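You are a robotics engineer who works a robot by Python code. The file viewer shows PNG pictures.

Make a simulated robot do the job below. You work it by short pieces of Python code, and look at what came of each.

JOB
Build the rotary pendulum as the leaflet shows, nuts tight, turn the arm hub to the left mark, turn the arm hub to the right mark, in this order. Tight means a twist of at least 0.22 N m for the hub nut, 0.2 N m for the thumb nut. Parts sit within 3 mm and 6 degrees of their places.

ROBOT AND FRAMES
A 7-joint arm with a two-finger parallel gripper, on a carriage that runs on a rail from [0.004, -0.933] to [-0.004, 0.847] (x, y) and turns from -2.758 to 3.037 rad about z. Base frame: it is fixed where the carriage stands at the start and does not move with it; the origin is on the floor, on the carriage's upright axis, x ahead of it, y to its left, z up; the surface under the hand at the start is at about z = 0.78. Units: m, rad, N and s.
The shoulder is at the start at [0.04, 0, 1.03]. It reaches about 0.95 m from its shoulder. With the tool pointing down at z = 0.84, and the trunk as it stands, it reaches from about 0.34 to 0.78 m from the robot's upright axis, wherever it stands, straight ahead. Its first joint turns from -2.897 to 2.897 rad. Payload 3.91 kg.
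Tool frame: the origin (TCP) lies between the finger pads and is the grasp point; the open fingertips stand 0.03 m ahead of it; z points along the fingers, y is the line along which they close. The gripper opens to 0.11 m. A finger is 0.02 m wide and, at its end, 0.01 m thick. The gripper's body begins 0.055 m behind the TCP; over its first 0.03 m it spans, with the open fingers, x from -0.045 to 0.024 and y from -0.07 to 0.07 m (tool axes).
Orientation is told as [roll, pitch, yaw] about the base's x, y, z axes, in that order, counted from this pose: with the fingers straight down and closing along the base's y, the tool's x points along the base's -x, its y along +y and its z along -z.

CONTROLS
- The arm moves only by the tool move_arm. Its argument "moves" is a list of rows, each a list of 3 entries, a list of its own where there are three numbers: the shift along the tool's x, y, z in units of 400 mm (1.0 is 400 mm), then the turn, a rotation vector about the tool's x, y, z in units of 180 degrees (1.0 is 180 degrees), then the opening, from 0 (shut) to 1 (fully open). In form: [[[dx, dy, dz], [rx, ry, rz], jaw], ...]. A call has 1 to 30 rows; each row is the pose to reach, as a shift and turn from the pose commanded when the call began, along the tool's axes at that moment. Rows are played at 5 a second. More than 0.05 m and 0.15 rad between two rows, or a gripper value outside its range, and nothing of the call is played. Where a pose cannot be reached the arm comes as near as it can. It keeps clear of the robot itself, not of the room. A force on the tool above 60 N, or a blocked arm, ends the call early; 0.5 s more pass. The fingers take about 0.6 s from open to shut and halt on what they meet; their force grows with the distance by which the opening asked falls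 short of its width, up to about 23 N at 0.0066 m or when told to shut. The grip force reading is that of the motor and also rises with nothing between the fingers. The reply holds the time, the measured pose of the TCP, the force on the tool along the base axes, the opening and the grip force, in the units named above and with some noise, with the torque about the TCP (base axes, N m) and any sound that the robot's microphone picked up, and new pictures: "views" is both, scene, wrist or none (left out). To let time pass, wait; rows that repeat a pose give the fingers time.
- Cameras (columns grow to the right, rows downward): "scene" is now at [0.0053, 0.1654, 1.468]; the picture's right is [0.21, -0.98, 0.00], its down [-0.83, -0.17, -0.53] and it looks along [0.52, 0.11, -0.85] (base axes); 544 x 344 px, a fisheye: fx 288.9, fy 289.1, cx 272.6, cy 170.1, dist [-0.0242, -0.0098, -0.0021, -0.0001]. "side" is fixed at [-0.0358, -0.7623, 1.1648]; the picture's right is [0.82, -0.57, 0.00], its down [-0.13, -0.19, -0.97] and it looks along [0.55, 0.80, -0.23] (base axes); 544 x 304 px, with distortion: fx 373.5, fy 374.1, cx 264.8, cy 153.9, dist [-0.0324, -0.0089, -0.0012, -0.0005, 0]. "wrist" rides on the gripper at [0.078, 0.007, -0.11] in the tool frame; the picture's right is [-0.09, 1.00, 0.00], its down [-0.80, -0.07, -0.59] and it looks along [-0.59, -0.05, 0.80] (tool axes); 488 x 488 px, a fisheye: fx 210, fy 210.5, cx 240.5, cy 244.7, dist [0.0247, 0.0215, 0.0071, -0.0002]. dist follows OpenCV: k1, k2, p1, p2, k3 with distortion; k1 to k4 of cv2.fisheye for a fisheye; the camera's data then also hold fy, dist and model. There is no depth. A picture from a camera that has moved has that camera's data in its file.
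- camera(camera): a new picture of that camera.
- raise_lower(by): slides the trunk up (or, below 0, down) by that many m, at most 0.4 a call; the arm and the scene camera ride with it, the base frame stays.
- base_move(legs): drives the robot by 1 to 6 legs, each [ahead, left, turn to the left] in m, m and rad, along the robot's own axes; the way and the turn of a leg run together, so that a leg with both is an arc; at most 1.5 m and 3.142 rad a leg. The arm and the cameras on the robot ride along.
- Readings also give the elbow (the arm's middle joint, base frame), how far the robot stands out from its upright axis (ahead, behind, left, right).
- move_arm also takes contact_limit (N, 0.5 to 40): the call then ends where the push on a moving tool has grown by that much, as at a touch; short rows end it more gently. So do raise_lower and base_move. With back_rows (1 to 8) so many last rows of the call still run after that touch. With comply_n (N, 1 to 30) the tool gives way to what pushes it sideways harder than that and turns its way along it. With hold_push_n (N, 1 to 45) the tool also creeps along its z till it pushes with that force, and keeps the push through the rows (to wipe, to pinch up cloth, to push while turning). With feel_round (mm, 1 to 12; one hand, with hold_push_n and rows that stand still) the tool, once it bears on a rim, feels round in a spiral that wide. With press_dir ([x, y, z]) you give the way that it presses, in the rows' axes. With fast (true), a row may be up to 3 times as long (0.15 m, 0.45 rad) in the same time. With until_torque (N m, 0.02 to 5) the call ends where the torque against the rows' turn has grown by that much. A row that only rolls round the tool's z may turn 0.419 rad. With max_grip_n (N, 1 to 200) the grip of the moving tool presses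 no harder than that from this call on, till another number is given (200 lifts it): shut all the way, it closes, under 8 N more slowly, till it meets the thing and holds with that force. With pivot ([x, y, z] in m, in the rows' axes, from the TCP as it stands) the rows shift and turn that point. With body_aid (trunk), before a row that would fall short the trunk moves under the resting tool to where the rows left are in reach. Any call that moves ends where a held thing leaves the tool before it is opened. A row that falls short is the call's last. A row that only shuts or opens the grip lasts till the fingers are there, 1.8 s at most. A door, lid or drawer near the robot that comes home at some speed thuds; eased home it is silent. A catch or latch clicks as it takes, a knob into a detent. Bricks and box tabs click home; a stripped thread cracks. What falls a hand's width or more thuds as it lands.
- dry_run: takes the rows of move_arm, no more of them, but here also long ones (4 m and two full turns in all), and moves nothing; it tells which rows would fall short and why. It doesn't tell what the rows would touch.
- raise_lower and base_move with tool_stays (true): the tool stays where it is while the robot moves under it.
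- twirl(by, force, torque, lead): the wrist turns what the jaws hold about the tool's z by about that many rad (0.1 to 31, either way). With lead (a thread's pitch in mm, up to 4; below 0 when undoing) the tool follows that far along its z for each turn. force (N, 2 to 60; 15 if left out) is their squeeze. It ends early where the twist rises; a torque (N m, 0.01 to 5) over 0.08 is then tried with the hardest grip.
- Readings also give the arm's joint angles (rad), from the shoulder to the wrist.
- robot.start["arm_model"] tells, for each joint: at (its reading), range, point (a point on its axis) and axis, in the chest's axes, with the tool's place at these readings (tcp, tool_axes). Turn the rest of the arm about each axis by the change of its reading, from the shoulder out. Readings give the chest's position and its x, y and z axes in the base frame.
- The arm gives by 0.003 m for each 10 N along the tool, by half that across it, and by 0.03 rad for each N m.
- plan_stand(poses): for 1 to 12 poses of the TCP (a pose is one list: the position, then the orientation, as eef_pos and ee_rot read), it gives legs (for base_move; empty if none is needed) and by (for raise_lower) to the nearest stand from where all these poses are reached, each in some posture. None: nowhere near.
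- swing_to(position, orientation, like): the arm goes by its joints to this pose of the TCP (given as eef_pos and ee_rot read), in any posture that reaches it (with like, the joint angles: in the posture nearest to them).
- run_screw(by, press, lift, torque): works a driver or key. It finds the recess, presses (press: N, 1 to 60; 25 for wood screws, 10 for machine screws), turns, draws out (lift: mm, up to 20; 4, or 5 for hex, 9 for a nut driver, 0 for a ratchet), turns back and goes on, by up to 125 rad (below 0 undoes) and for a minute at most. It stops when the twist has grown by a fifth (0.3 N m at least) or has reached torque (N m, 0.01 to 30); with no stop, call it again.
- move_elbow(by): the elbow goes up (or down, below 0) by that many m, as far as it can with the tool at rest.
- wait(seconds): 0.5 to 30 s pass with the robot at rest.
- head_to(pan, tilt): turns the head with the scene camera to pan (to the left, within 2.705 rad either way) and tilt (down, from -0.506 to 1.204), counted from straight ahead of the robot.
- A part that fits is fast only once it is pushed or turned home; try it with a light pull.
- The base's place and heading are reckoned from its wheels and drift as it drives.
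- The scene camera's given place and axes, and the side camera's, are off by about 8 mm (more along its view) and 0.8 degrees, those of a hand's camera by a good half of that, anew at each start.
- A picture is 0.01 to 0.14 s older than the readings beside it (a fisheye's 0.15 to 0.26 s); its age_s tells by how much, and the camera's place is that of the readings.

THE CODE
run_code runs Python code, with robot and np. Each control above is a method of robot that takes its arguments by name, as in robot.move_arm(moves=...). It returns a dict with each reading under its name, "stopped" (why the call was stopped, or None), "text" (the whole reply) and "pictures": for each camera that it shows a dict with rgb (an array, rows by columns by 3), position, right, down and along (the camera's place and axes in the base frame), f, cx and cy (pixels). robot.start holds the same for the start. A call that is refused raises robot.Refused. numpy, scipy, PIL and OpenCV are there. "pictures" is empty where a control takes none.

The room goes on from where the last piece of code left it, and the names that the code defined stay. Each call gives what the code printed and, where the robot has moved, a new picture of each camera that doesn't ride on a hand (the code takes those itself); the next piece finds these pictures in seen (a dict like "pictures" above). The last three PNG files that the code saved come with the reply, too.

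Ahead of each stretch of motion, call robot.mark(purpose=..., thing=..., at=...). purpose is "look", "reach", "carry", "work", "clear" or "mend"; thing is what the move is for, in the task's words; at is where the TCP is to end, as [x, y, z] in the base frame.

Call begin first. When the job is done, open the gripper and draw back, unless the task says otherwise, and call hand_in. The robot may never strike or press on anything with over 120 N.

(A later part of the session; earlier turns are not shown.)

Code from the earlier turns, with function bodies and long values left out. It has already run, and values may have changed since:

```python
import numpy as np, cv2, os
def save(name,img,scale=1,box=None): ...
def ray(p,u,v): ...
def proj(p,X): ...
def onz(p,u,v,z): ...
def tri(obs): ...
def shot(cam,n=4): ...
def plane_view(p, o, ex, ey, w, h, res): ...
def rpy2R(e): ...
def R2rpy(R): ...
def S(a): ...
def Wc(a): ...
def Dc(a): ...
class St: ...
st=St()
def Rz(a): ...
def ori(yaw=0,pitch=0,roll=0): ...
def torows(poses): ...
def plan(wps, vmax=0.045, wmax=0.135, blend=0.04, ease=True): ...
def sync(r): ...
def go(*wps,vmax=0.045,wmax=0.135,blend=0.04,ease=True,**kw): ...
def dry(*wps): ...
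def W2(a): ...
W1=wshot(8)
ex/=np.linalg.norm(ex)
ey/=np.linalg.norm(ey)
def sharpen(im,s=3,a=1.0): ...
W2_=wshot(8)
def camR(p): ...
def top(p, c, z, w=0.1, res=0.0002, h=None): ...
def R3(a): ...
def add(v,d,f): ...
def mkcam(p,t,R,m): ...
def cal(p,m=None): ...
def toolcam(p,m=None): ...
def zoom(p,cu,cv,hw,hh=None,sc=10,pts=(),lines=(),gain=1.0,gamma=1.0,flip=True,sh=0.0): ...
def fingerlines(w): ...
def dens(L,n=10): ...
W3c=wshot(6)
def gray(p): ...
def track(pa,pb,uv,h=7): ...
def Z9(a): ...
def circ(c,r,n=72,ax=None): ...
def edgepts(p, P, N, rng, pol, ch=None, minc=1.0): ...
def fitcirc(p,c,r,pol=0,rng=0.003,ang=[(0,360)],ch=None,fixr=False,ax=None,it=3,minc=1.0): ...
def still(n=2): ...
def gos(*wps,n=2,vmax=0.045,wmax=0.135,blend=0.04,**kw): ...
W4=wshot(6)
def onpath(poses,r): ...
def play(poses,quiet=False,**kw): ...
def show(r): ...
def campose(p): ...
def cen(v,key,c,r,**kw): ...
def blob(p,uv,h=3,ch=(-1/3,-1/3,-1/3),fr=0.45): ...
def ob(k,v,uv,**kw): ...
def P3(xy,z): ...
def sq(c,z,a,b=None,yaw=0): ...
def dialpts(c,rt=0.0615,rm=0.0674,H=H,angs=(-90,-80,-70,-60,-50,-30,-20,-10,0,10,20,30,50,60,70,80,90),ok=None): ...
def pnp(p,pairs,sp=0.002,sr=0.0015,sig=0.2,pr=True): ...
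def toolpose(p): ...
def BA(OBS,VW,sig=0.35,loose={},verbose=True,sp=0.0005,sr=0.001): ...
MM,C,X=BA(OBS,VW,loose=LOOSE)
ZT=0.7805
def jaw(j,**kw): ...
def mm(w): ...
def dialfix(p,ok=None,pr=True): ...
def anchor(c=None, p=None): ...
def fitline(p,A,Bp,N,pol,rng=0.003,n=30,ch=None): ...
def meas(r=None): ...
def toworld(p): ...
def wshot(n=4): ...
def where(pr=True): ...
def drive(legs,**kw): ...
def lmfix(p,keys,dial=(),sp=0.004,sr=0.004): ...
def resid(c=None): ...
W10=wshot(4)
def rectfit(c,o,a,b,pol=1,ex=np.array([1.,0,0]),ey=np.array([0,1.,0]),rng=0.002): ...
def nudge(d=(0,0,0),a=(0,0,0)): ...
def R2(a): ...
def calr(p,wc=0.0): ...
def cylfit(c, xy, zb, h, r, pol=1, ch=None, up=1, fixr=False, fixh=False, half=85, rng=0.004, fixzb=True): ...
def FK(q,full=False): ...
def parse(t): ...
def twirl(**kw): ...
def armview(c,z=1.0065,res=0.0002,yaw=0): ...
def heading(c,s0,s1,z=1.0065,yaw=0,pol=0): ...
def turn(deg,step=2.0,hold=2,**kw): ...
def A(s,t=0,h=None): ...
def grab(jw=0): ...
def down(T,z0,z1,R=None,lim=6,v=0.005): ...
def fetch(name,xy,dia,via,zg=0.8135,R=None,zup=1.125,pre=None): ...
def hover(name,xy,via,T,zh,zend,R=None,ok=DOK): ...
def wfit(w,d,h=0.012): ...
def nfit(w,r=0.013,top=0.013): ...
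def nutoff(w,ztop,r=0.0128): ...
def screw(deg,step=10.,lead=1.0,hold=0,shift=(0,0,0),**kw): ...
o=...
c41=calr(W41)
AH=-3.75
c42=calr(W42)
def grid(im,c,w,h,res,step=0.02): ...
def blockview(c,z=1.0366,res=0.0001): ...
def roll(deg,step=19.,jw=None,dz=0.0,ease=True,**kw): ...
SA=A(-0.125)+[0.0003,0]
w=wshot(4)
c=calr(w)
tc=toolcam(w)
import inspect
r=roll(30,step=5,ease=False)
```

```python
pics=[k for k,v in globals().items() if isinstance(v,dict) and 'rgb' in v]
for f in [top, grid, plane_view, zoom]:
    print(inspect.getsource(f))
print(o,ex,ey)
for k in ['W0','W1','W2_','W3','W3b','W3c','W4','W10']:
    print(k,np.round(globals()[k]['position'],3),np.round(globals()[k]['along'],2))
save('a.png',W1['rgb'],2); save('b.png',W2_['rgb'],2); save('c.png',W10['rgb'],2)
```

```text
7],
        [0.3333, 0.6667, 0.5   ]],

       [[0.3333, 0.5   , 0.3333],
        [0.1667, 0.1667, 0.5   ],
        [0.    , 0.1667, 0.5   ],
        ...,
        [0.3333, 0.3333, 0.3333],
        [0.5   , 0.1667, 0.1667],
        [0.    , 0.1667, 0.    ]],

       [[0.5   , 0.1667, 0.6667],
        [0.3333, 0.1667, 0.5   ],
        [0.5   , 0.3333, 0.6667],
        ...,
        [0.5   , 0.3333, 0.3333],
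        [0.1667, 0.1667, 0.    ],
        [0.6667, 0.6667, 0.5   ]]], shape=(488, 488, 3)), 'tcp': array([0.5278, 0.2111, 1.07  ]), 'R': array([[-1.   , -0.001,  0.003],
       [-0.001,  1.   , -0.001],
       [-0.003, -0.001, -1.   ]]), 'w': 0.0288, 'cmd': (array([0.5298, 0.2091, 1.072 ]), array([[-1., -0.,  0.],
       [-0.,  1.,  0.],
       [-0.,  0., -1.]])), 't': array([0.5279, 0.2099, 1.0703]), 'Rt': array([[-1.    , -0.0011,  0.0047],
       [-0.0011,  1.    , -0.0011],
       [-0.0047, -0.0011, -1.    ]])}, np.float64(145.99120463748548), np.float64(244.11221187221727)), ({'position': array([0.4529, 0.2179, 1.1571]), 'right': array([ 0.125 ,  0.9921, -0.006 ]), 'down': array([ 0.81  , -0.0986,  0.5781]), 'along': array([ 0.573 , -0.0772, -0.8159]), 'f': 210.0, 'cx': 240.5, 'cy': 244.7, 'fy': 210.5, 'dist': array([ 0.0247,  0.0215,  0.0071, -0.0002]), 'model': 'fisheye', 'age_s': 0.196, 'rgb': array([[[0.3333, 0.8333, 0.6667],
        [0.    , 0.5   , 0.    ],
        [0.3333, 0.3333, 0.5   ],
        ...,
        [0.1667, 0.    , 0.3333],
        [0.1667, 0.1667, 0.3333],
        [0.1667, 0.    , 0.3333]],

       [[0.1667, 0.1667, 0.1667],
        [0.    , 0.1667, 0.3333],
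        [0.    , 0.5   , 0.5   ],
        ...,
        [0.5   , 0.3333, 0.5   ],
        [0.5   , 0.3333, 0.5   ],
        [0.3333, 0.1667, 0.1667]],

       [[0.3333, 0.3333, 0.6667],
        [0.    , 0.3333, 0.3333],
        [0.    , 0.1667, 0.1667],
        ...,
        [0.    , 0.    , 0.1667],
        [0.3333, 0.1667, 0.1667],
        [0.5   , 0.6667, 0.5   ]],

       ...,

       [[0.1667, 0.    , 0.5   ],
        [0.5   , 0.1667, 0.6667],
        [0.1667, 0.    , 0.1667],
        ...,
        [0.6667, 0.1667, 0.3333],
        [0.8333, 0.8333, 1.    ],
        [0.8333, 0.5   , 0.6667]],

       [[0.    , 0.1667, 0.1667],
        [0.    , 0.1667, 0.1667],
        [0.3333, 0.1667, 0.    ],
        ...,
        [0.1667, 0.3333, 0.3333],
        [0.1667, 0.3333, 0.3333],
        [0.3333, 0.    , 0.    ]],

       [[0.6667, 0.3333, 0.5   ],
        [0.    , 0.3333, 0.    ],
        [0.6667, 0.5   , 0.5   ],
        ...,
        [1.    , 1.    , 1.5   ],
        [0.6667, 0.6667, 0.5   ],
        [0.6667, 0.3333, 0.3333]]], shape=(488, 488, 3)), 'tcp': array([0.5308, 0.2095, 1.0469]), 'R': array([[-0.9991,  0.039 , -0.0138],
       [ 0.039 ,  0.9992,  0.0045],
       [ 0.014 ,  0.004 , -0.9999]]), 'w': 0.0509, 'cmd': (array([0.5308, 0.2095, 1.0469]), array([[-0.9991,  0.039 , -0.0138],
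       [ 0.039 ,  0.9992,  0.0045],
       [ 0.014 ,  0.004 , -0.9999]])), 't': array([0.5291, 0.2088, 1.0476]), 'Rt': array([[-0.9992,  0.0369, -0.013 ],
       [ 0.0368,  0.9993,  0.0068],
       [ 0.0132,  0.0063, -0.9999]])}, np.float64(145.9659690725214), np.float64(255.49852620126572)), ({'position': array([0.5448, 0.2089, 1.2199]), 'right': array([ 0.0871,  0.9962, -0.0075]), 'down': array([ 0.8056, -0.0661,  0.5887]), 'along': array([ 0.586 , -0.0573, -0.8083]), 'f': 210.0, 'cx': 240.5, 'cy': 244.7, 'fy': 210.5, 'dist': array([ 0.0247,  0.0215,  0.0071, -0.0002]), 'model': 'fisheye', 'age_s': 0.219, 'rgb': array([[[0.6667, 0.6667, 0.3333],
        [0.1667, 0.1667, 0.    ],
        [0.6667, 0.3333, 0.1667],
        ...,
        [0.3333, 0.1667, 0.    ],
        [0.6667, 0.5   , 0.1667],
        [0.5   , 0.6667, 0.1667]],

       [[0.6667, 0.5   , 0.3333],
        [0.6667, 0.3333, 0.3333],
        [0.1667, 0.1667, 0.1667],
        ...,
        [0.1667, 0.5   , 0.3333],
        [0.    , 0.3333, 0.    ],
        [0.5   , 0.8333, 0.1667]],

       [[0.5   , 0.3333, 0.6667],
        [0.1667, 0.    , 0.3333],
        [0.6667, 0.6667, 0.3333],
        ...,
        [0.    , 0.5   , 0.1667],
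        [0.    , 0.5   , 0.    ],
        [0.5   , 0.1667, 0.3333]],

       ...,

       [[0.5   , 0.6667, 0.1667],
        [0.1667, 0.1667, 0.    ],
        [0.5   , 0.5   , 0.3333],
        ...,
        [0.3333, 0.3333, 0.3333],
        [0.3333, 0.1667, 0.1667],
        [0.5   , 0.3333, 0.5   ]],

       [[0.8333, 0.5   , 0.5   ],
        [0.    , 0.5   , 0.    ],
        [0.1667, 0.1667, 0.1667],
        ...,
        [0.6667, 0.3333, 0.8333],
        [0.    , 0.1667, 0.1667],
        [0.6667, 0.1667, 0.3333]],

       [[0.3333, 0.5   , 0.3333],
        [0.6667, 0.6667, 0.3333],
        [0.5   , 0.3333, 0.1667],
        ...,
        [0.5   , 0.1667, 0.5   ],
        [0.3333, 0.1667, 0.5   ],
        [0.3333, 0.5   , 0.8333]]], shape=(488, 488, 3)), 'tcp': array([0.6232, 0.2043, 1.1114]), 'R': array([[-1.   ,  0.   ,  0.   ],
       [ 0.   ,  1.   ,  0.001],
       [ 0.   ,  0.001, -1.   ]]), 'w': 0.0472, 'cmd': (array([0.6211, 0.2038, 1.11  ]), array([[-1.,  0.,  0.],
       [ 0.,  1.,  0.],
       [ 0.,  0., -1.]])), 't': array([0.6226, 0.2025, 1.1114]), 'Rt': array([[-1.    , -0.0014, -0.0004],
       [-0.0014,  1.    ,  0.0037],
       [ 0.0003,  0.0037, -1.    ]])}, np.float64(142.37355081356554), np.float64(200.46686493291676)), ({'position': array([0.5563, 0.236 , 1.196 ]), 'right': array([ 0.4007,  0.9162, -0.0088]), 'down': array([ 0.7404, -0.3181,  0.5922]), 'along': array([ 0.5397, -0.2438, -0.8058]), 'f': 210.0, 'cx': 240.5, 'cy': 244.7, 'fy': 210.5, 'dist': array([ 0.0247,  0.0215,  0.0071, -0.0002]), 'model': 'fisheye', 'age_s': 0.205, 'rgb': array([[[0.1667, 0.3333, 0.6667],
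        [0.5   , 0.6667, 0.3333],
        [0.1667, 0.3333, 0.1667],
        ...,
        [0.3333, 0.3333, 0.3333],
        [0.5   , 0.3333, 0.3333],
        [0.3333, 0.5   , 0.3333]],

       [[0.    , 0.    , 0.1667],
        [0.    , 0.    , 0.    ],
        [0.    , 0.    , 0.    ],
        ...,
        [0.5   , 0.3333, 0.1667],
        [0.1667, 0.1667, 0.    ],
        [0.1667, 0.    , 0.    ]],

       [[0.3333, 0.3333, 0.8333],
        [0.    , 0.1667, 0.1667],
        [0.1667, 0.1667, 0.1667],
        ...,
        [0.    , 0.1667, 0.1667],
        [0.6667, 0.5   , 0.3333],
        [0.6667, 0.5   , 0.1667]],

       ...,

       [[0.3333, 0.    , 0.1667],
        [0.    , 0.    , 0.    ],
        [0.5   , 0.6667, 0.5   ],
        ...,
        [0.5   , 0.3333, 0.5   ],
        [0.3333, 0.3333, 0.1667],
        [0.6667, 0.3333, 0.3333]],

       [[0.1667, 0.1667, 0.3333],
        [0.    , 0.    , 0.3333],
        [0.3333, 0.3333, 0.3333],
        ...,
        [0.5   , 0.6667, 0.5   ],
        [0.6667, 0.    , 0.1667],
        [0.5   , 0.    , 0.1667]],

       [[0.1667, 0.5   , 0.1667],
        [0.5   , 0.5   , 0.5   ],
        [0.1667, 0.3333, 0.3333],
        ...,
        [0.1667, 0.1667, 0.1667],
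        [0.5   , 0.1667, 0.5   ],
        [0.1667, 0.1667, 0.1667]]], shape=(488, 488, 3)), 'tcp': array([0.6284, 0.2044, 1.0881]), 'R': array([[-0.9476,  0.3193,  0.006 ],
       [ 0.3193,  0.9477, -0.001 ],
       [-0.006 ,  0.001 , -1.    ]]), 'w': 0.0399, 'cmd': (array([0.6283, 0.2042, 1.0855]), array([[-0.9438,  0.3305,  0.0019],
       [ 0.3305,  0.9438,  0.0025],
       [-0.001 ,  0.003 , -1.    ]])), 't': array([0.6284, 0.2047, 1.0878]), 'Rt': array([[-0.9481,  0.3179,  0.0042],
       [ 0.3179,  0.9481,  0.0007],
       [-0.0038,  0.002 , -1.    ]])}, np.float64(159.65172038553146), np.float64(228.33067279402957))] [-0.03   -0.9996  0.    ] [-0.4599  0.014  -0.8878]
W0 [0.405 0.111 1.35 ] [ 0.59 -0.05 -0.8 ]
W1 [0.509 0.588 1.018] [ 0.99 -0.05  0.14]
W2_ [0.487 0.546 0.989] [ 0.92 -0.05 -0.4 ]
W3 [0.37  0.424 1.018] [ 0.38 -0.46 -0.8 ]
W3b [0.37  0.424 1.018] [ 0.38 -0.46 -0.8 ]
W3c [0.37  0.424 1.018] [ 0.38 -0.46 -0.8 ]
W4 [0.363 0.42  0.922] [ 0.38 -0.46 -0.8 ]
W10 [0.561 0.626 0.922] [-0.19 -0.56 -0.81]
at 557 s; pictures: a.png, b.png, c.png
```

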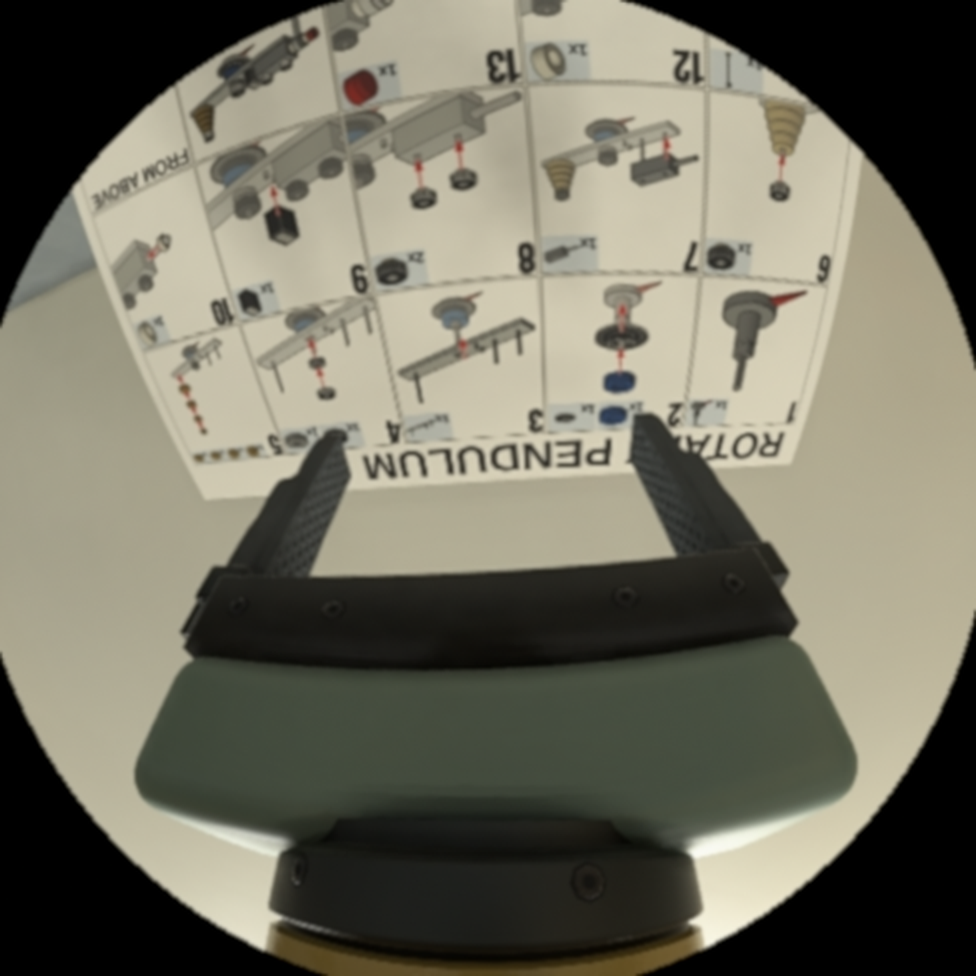

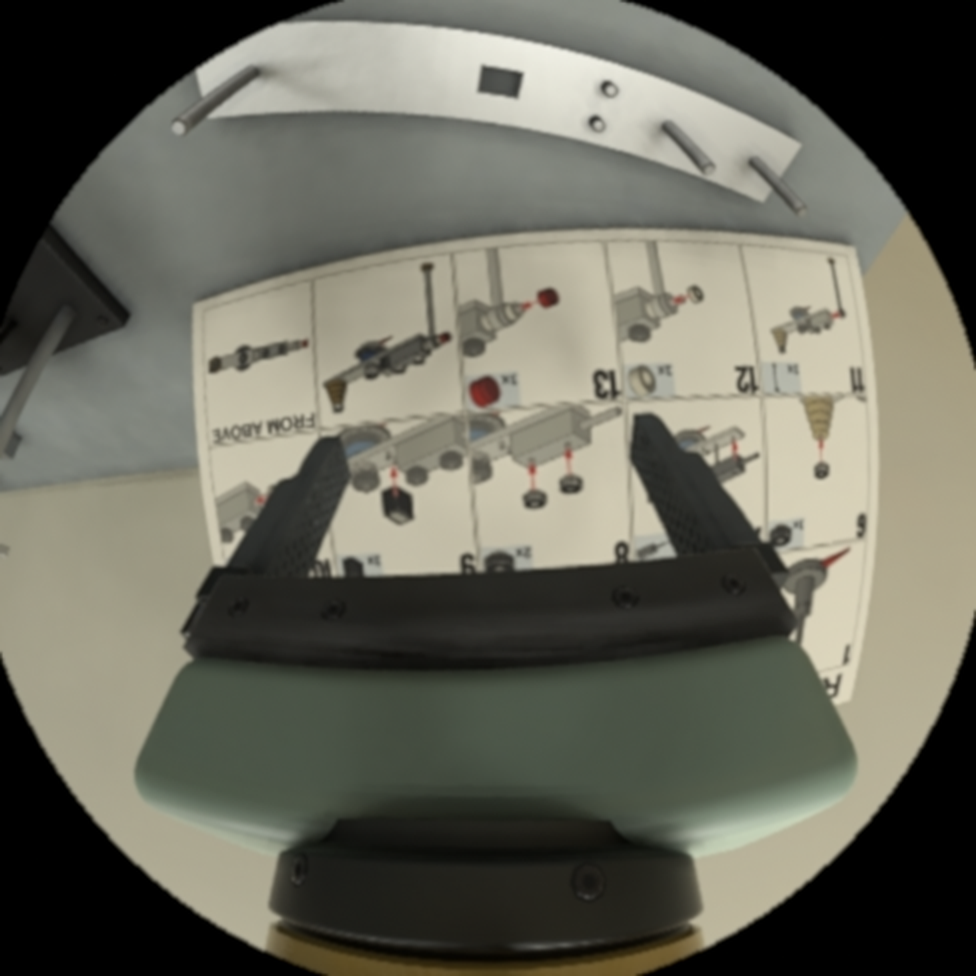

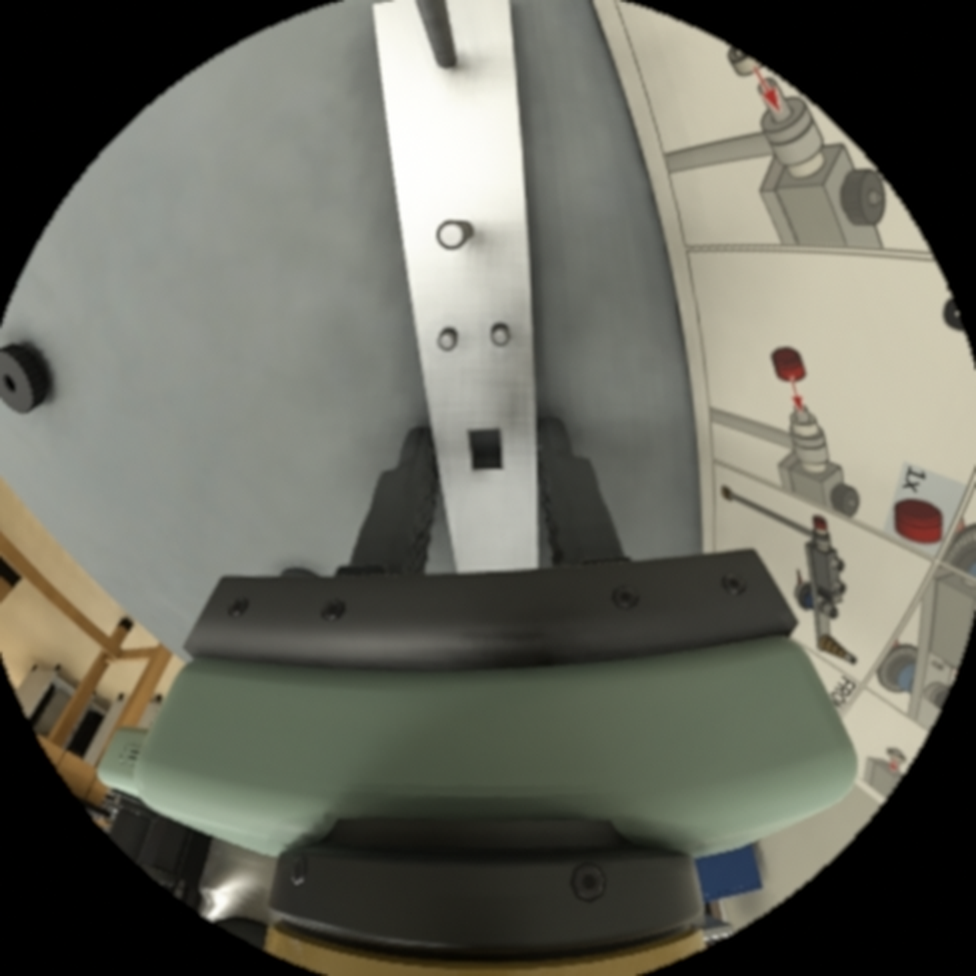

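```python
c10=cal(W10)
for uv in [(668,160),(690,250),(712,460),(600,10)]:
    print(onz(c10,uv[0]/2,uv[1]/2,ZT))
```

```text
[0.6218 0.6337 0.7805]
[0.6233 0.6035 0.7805]
[0.6249 0.5161 0.7805]
[0.6135 0.683  0.7805]
at 557 s; pictures: none, as the robot has not moved
```

```python
LEX=np.array([-0.03,-0.9996,0]); LEY=np.array([-0.4599,0.014,-0.8878]); LO=np.array([0.617,0.60,0.7805])
c1=cal(W1); c2=cal(W2_)
im=plane_view(c10,LO-LEY*0.06+LEX*0.03,LEX,LEY,0.32,0.13,0.0002); save('a.png',im)
im=plane_view(c2,LO-LEY*0.10+LEX*0.03,LEX,LEY,0.44,0.2,0.0003); save('b.png',im)
im1=plane_view(c1,LO-LEY*0.14+LEX*0.09,LEX,LEY,0.12,0.1,0.00015)
im2=plane_view(c2,LO-LEY*0.14+LEX*0.09,LEX,LEY,0.12,0.1,0.00015)
save('c.png',255*(np.hstack([im1,im2])/255)**0.7)
```

```text
at 557 s; pictures: a.png, b.png, c.png
```

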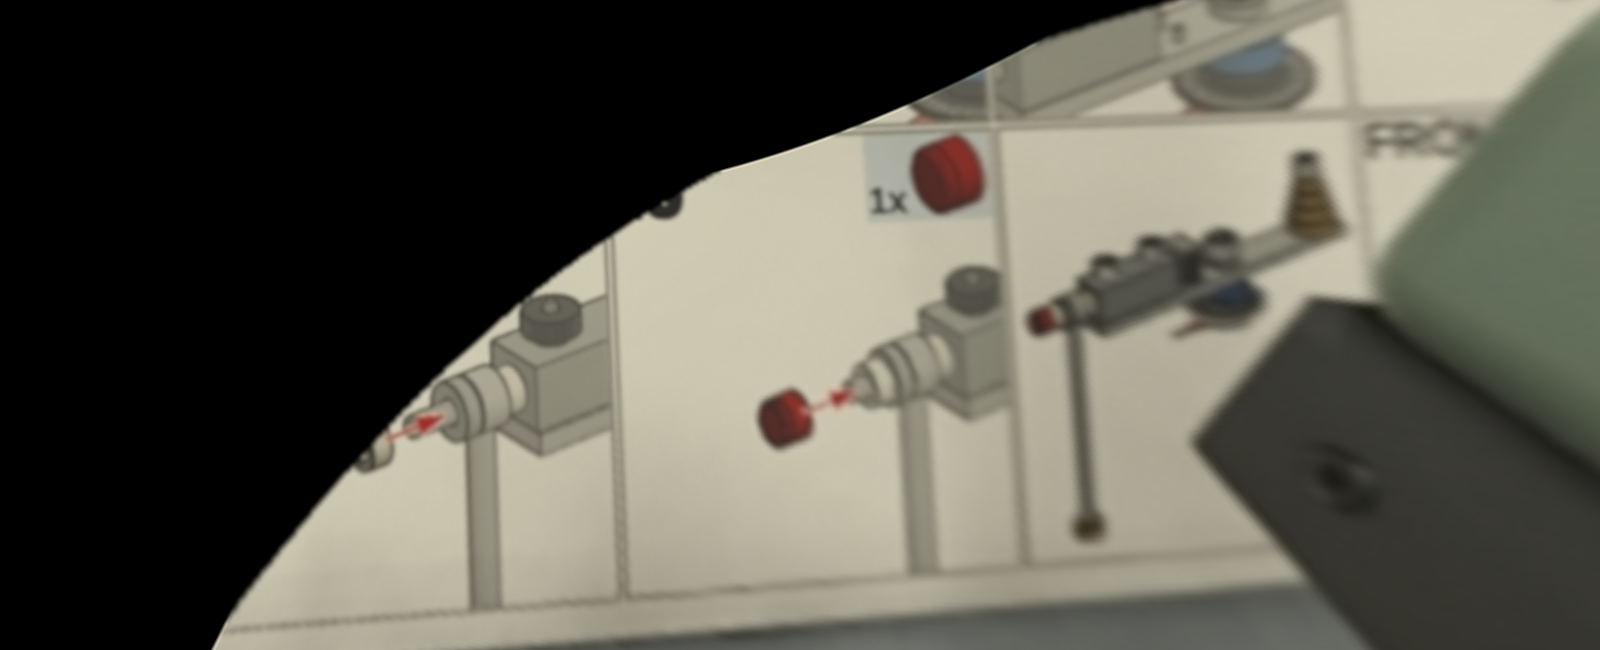

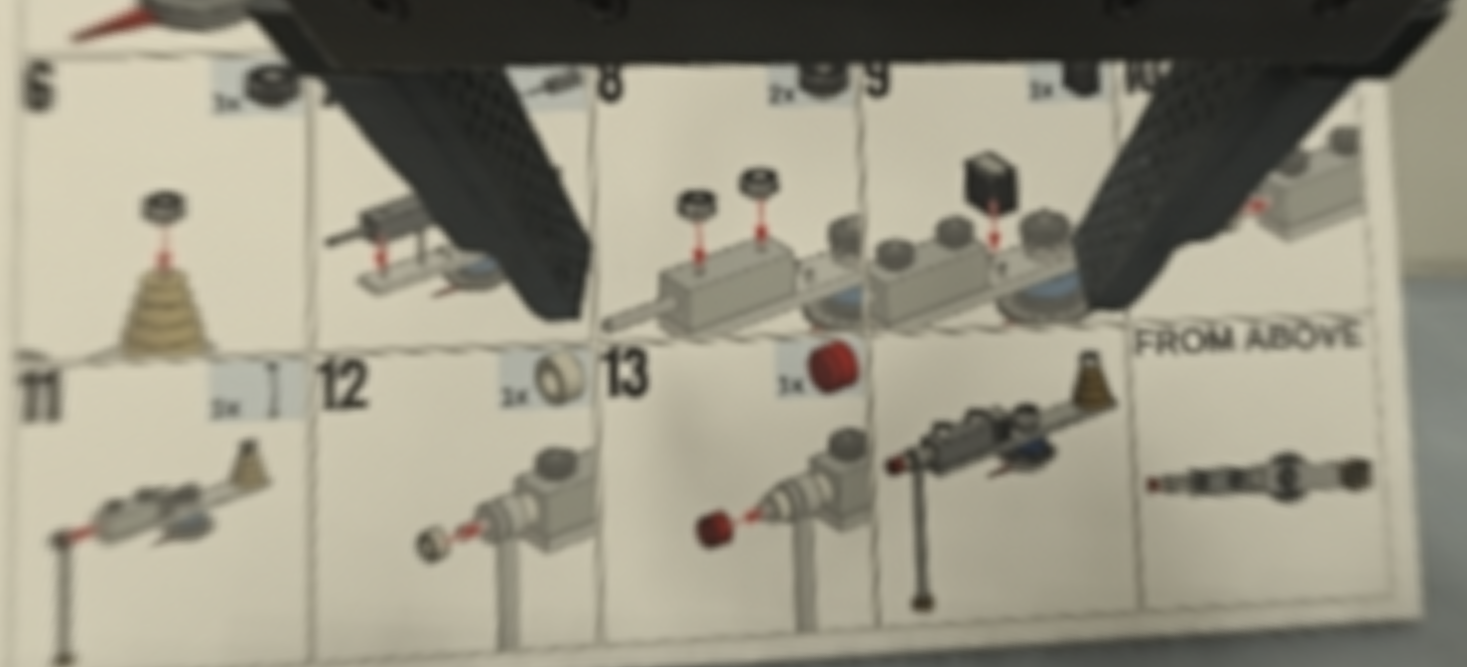

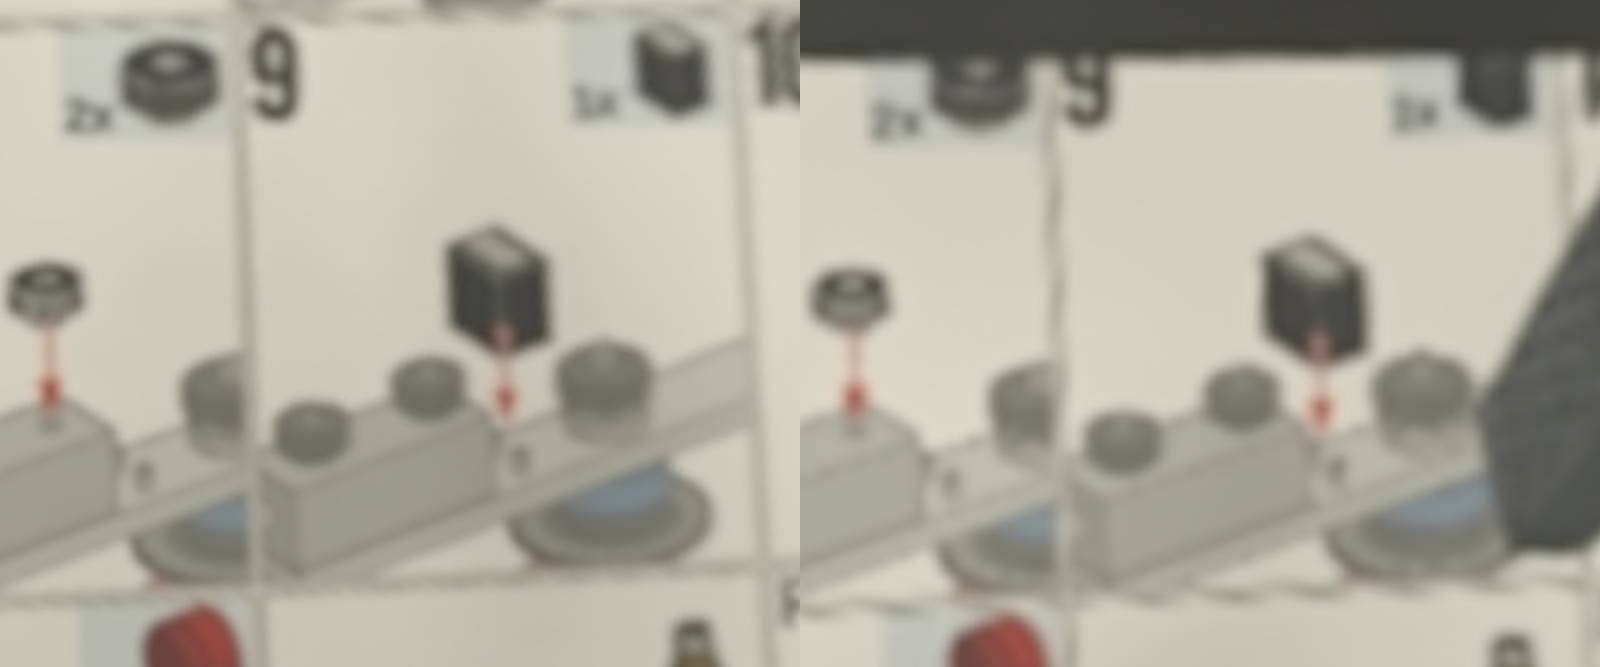

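```python
print(list(C.keys()) if isinstance(C,dict) else len(C))
print(X)
c4_=cal(W4); c3_=cal(W3c)
S=np.array([0.3447,0.4573,0.8095])
ims=[]
for c in (c3_,c4_):
    uv=proj(c,S-[0,0,0.012]); print(uv)
    ims.append(zoom(c,uv[0],uv[1],50 if c is c4_ else 25,sc=8 if c is c4_ else 16,gamma=0.6))
save('a.png',np.hstack(ims))
ims=[grid(255*(top(c,S,S[2],0.08,0.0001)/255)**0.6,S,0.08,0.08,0.0001) for c in (c3_,c4_)]
save('b.png',np.hstack(ims))
```

```text
['W0', 'W1', 'W2', 'W3', 'W4', 'W5', 'W6']
{'Licon': array([0.6585, 0.5385, 0.8594]), 'Lsens': array([0.6866, 0.4889, 0.9067]), 'Ln8a': array([0.681 , 0.5787, 0.9033]), 'Ln8b': array([0.6843, 0.5601, 0.909 ]), 'Ln6': array([0.6768, 0.7296, 0.9064]), 'Lfcap': array([0.6441, 0.5204, 0.833 ]), 'Lblue': array([0.7302, 0.6505, 0.9947]), 'Lbob': array([0.6238, 0.5127, 0.7983]), 'Lcap': array([0.6357, 0.5747, 0.8179]), 'sq': array([0.5349, 0.5566, 0.7901]), 'pin1': array([0.5532, 0.5969, 0.7949]), 'pin2': array([0.5376, 0.6008, 0.7944]), 'stop': array([0.5105, 0.4594, 0.8554]), 'sbase': array([0.5108, 0.4595, 0.7911]), 'washer': array([0.4148, 0.5035, 0.7877]), 'disc': array([0.4141, 0.3592, 0.7835]), 'label': array([0.3445, 0.4576, 0.811 ]), 'blue': array([0.3591, 0.218 , 0.794 ]), 'w2': array([0.3567, 0.1006, 0.7929]), 'sp2': array([ 0.2643, -0.1585,  0.7906]), 'pc1': array([0.522 , 0.4312, 0.7894]), 'pc2': array([0.4883, 0.4394, 0.788 ]), 'Lacap': array([0.6417, 0.4409, 0.8254]), 'w1': array([ 0.5124, -0.0393,  0.7935]), 'w3': array([ 0.4381, -0.0209,  0.7928]), 'w4': array([ 0.4657, -0.2381,  0.7908]), 'red': array([0.4088, 0.1005, 0.7925]), 'sp1': array([ 0.5849, -0.1239,  0.7895]), 'bh1': array([ 0.6515, -0.0203,  0.8107]), 'bh2': array([ 0.6993, -0.0298,  0.8113]), 'cFR': array([0.4506, 0.1296, 0.9578]), 'cFL': array([0.4487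, 0.2891, 0.9577]), 'cBR': array([0.6068, 0.1305, 0.9594]), 'shaft': array([0.5302, 0.2089, 1.0352]), 'd-90': array([0.5293, 0.1481, 0.9573]), 'd-80': array([0.5196, 0.148 , 0.955 ]), 'd-70': array([0.5087, 0.1514, 0.9566]), 'd-60': array([0.4961, 0.1509, 0.9565]), 'd-20': array([0.4721, 0.1882, 0.9574]), 'd-10': array([0.4692, 0.1987, 0.9573]), 'd10': array([0.4694, 0.2195, 0.9558]), 'd20': array([0.4716, 0.2303, 0.9564]), 'd60': array([0.4957, 0.2677, 0.9559]), 'd70': array([0.5085, 0.267 , 0.9564]), 'd-50': array([0.4904, 0.1619, 0.9563]), 'd30': array([0.4764, 0.2397, 0.9561]), 'd50': array([0.4901, 0.256 , 0.9562])}
[244.3414  67.7901]
[261.4233  36.0605]
at 557 s; pictures: a.png, b.png
```

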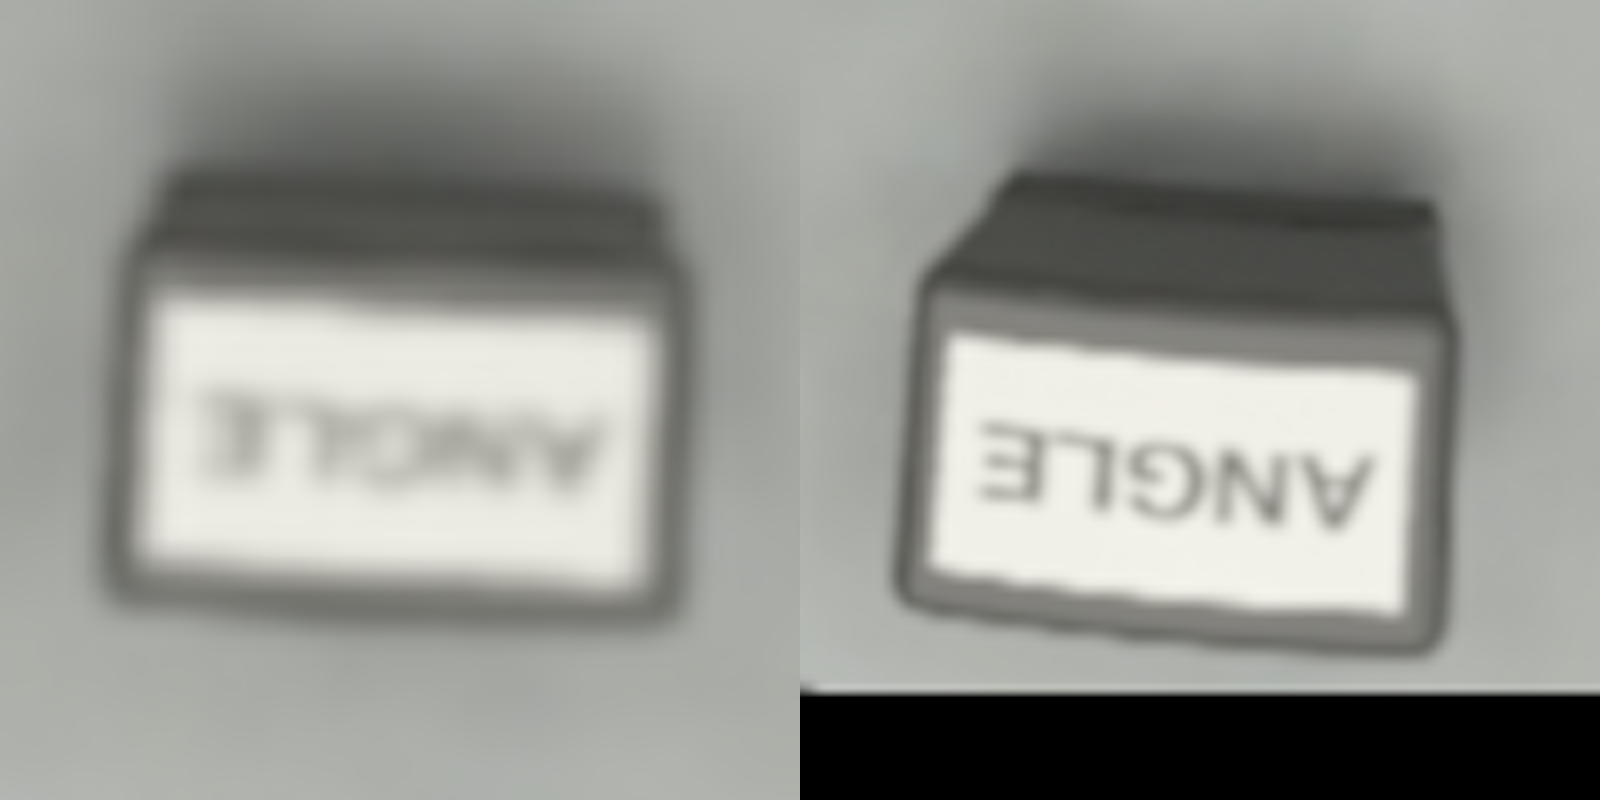

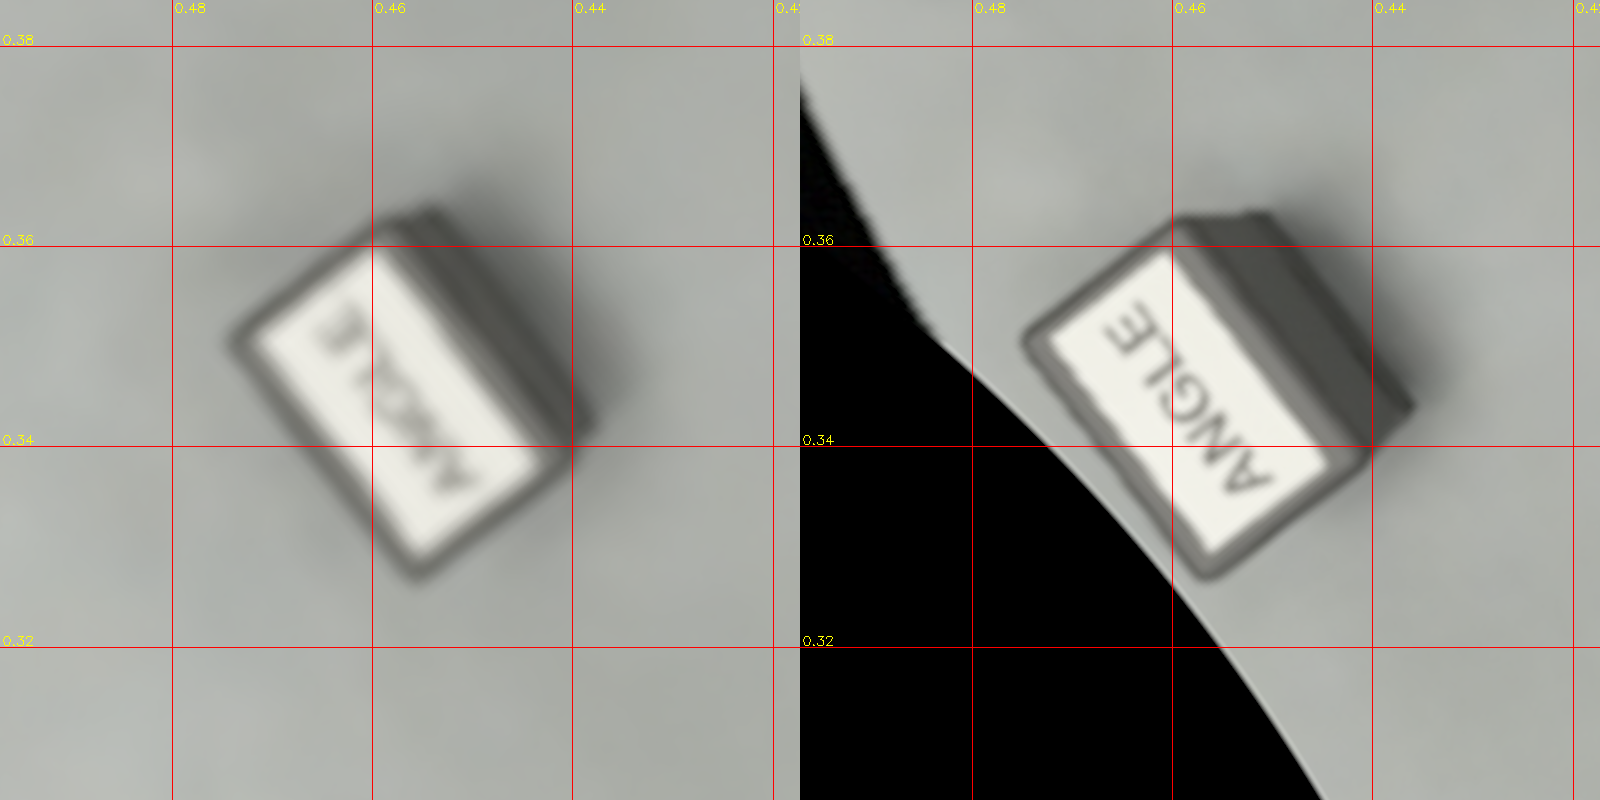

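```python
am=robot.start['arm_model']; print(am if len(str(am))<3000 else str(am)[:3000])
L=X['Lsens']
out=[]
for k in pics:
    p=globals()[k]
    if not k.startswith(('W','G')): continue
    uv=proj(p,L); d=np.linalg.norm(p['position']-L)
    if np.hypot(*(uv-[240,244]))<250: out.append((round(d,3),k,np.round(uv)))
print(sorted(out,key=lambda a:a[0])[:10])
ims=[]
for c in (c1,c2):
    uv=proj(c,L); im=zoom(c,uv[0],uv[1],20,sc=20); g=im.mean(2); g=np.clip((g-40)/(150-40),0,1)*255; ims.append(g)
save('a.png',np.hstack(ims))
```

```text
{'at': [-0.13003, 0.1583, 0.12008, 1.38876, -0.01885, 1.59558, 0.24801], 'range': [[-2.86234, 2.86234], [-1.46608, 2.05949], [-2.56563, 2.56563], [0.03491, 2.56563], [-2.86234, 2.86234], [-2.00713, 2.00713], [-3.00197, 3.00197]], 'point': [[0.04, 0.0, -0.16], [0.04, 0.0, 0.0], [0.0578, 0.0023, 0.1126], [0.1355, 0.0171, 0.3693], [0.2464, 0.0444, 0.41], [0.4837, 0.1045, 0.4161], [0.4837, 0.1045, 0.3461]], 'axis': [[0.0, 0.0, -1.0], [-0.1296, 0.9916, 0.0], [0.1562, 0.0204, 0.9875], [-0.246, 0.9691, 0.0189], [0.9691, 0.2455, 0.0249], [-0.2456, 0.9694, 0.0], [0.0001, 0.0001, -1.0]], 'slides': [False, False, False, False, False, False, False], 'tcp': [0.4837, 0.1045, 0.2111], 'tool_axes': [[-1.0, -0.0001, -0.0001], [-0.0001, 1.0, 0.0001], [0.0001, 0.0001, -1.0]]}
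[(np.float64(0.223), 'W2_', array([198., 252.])), (np.float64(0.232), 'W1', array([138., 112.])), (np.float64(0.342), 'W3', array([461., 288.])), (np.float64(0.342), 'W3b', array([461., 288.])), (np.float64(0.342), 'W3c', array([461., 288.])), (np.float64(0.351), 'W15', array([248., 442.])), (np.float64(0.394), 'W33', array([420., 210.])), (np.float64(0.401), 'W24', array([ 33., 152.])), (np.float64(0.407), 'W40', array([418., 145.])), (np.float64(0.411), 'W27', array([441., 191.]))]
at 557 s; pictures: a.png
```

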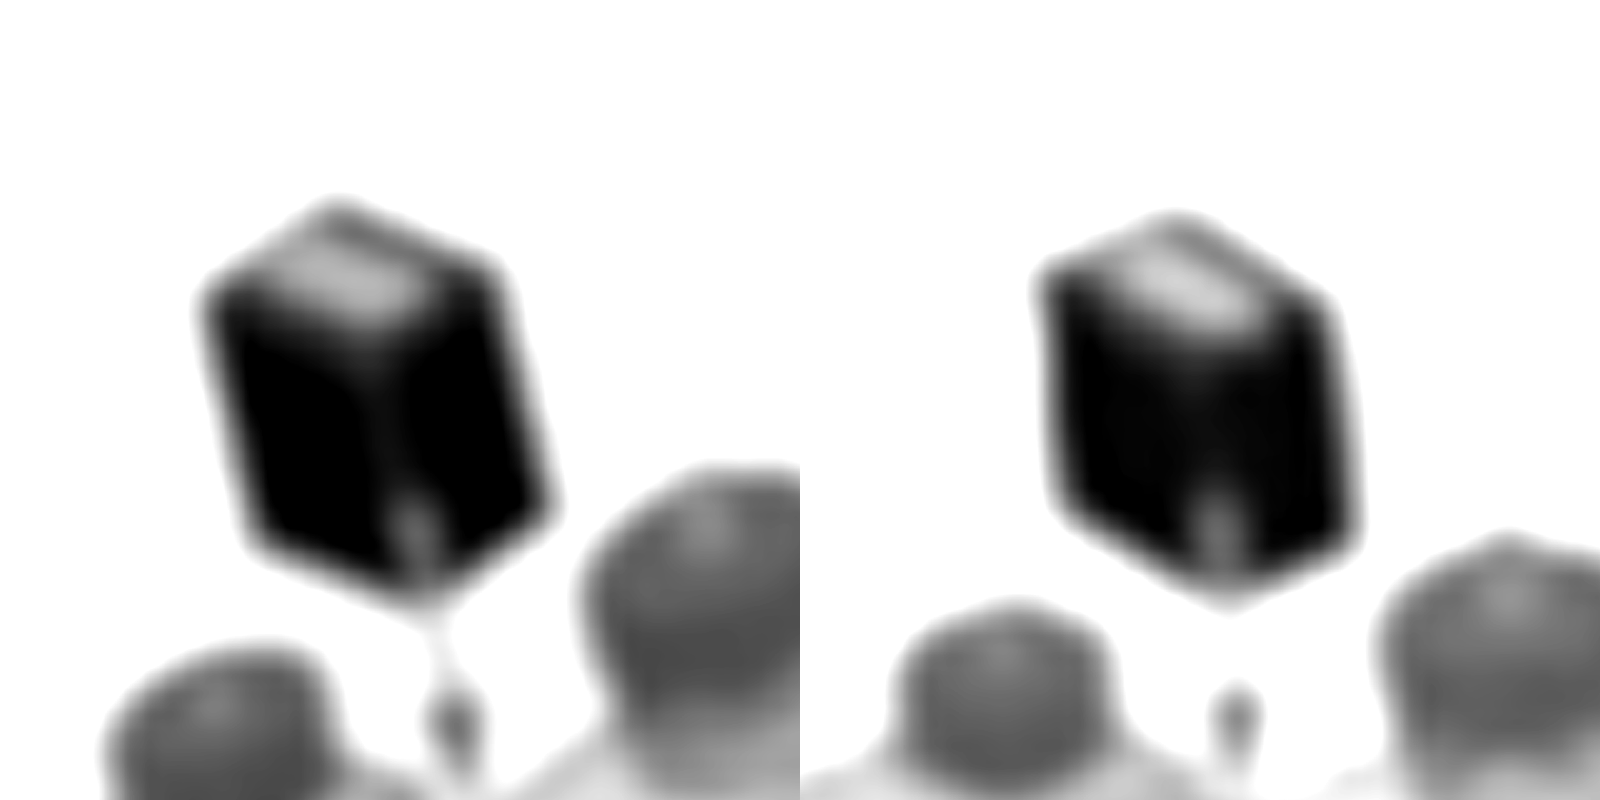

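```python
uv=proj(c10,0.5*(X['pin1']+X['pin2'])); save('a.png',zoom(c10,uv[0],uv[1],30,18,sc=24))
Wn=wshot(6); save('b.png',np.rot90(Wn['rgb'],2),2)
ims=[armview(c,yaw=AH)[:,0:1100] for c in (c41,c42)]
save('c.png',np.vstack(ims))
print(AH, np.round(c41['position'],3), np.round(c42['position'],3))
```

```text
-3.75 [0.354 0.227 1.209] [0.352 0.226 1.157]
at 557 s; pictures: a.png, b.png, c.png
```

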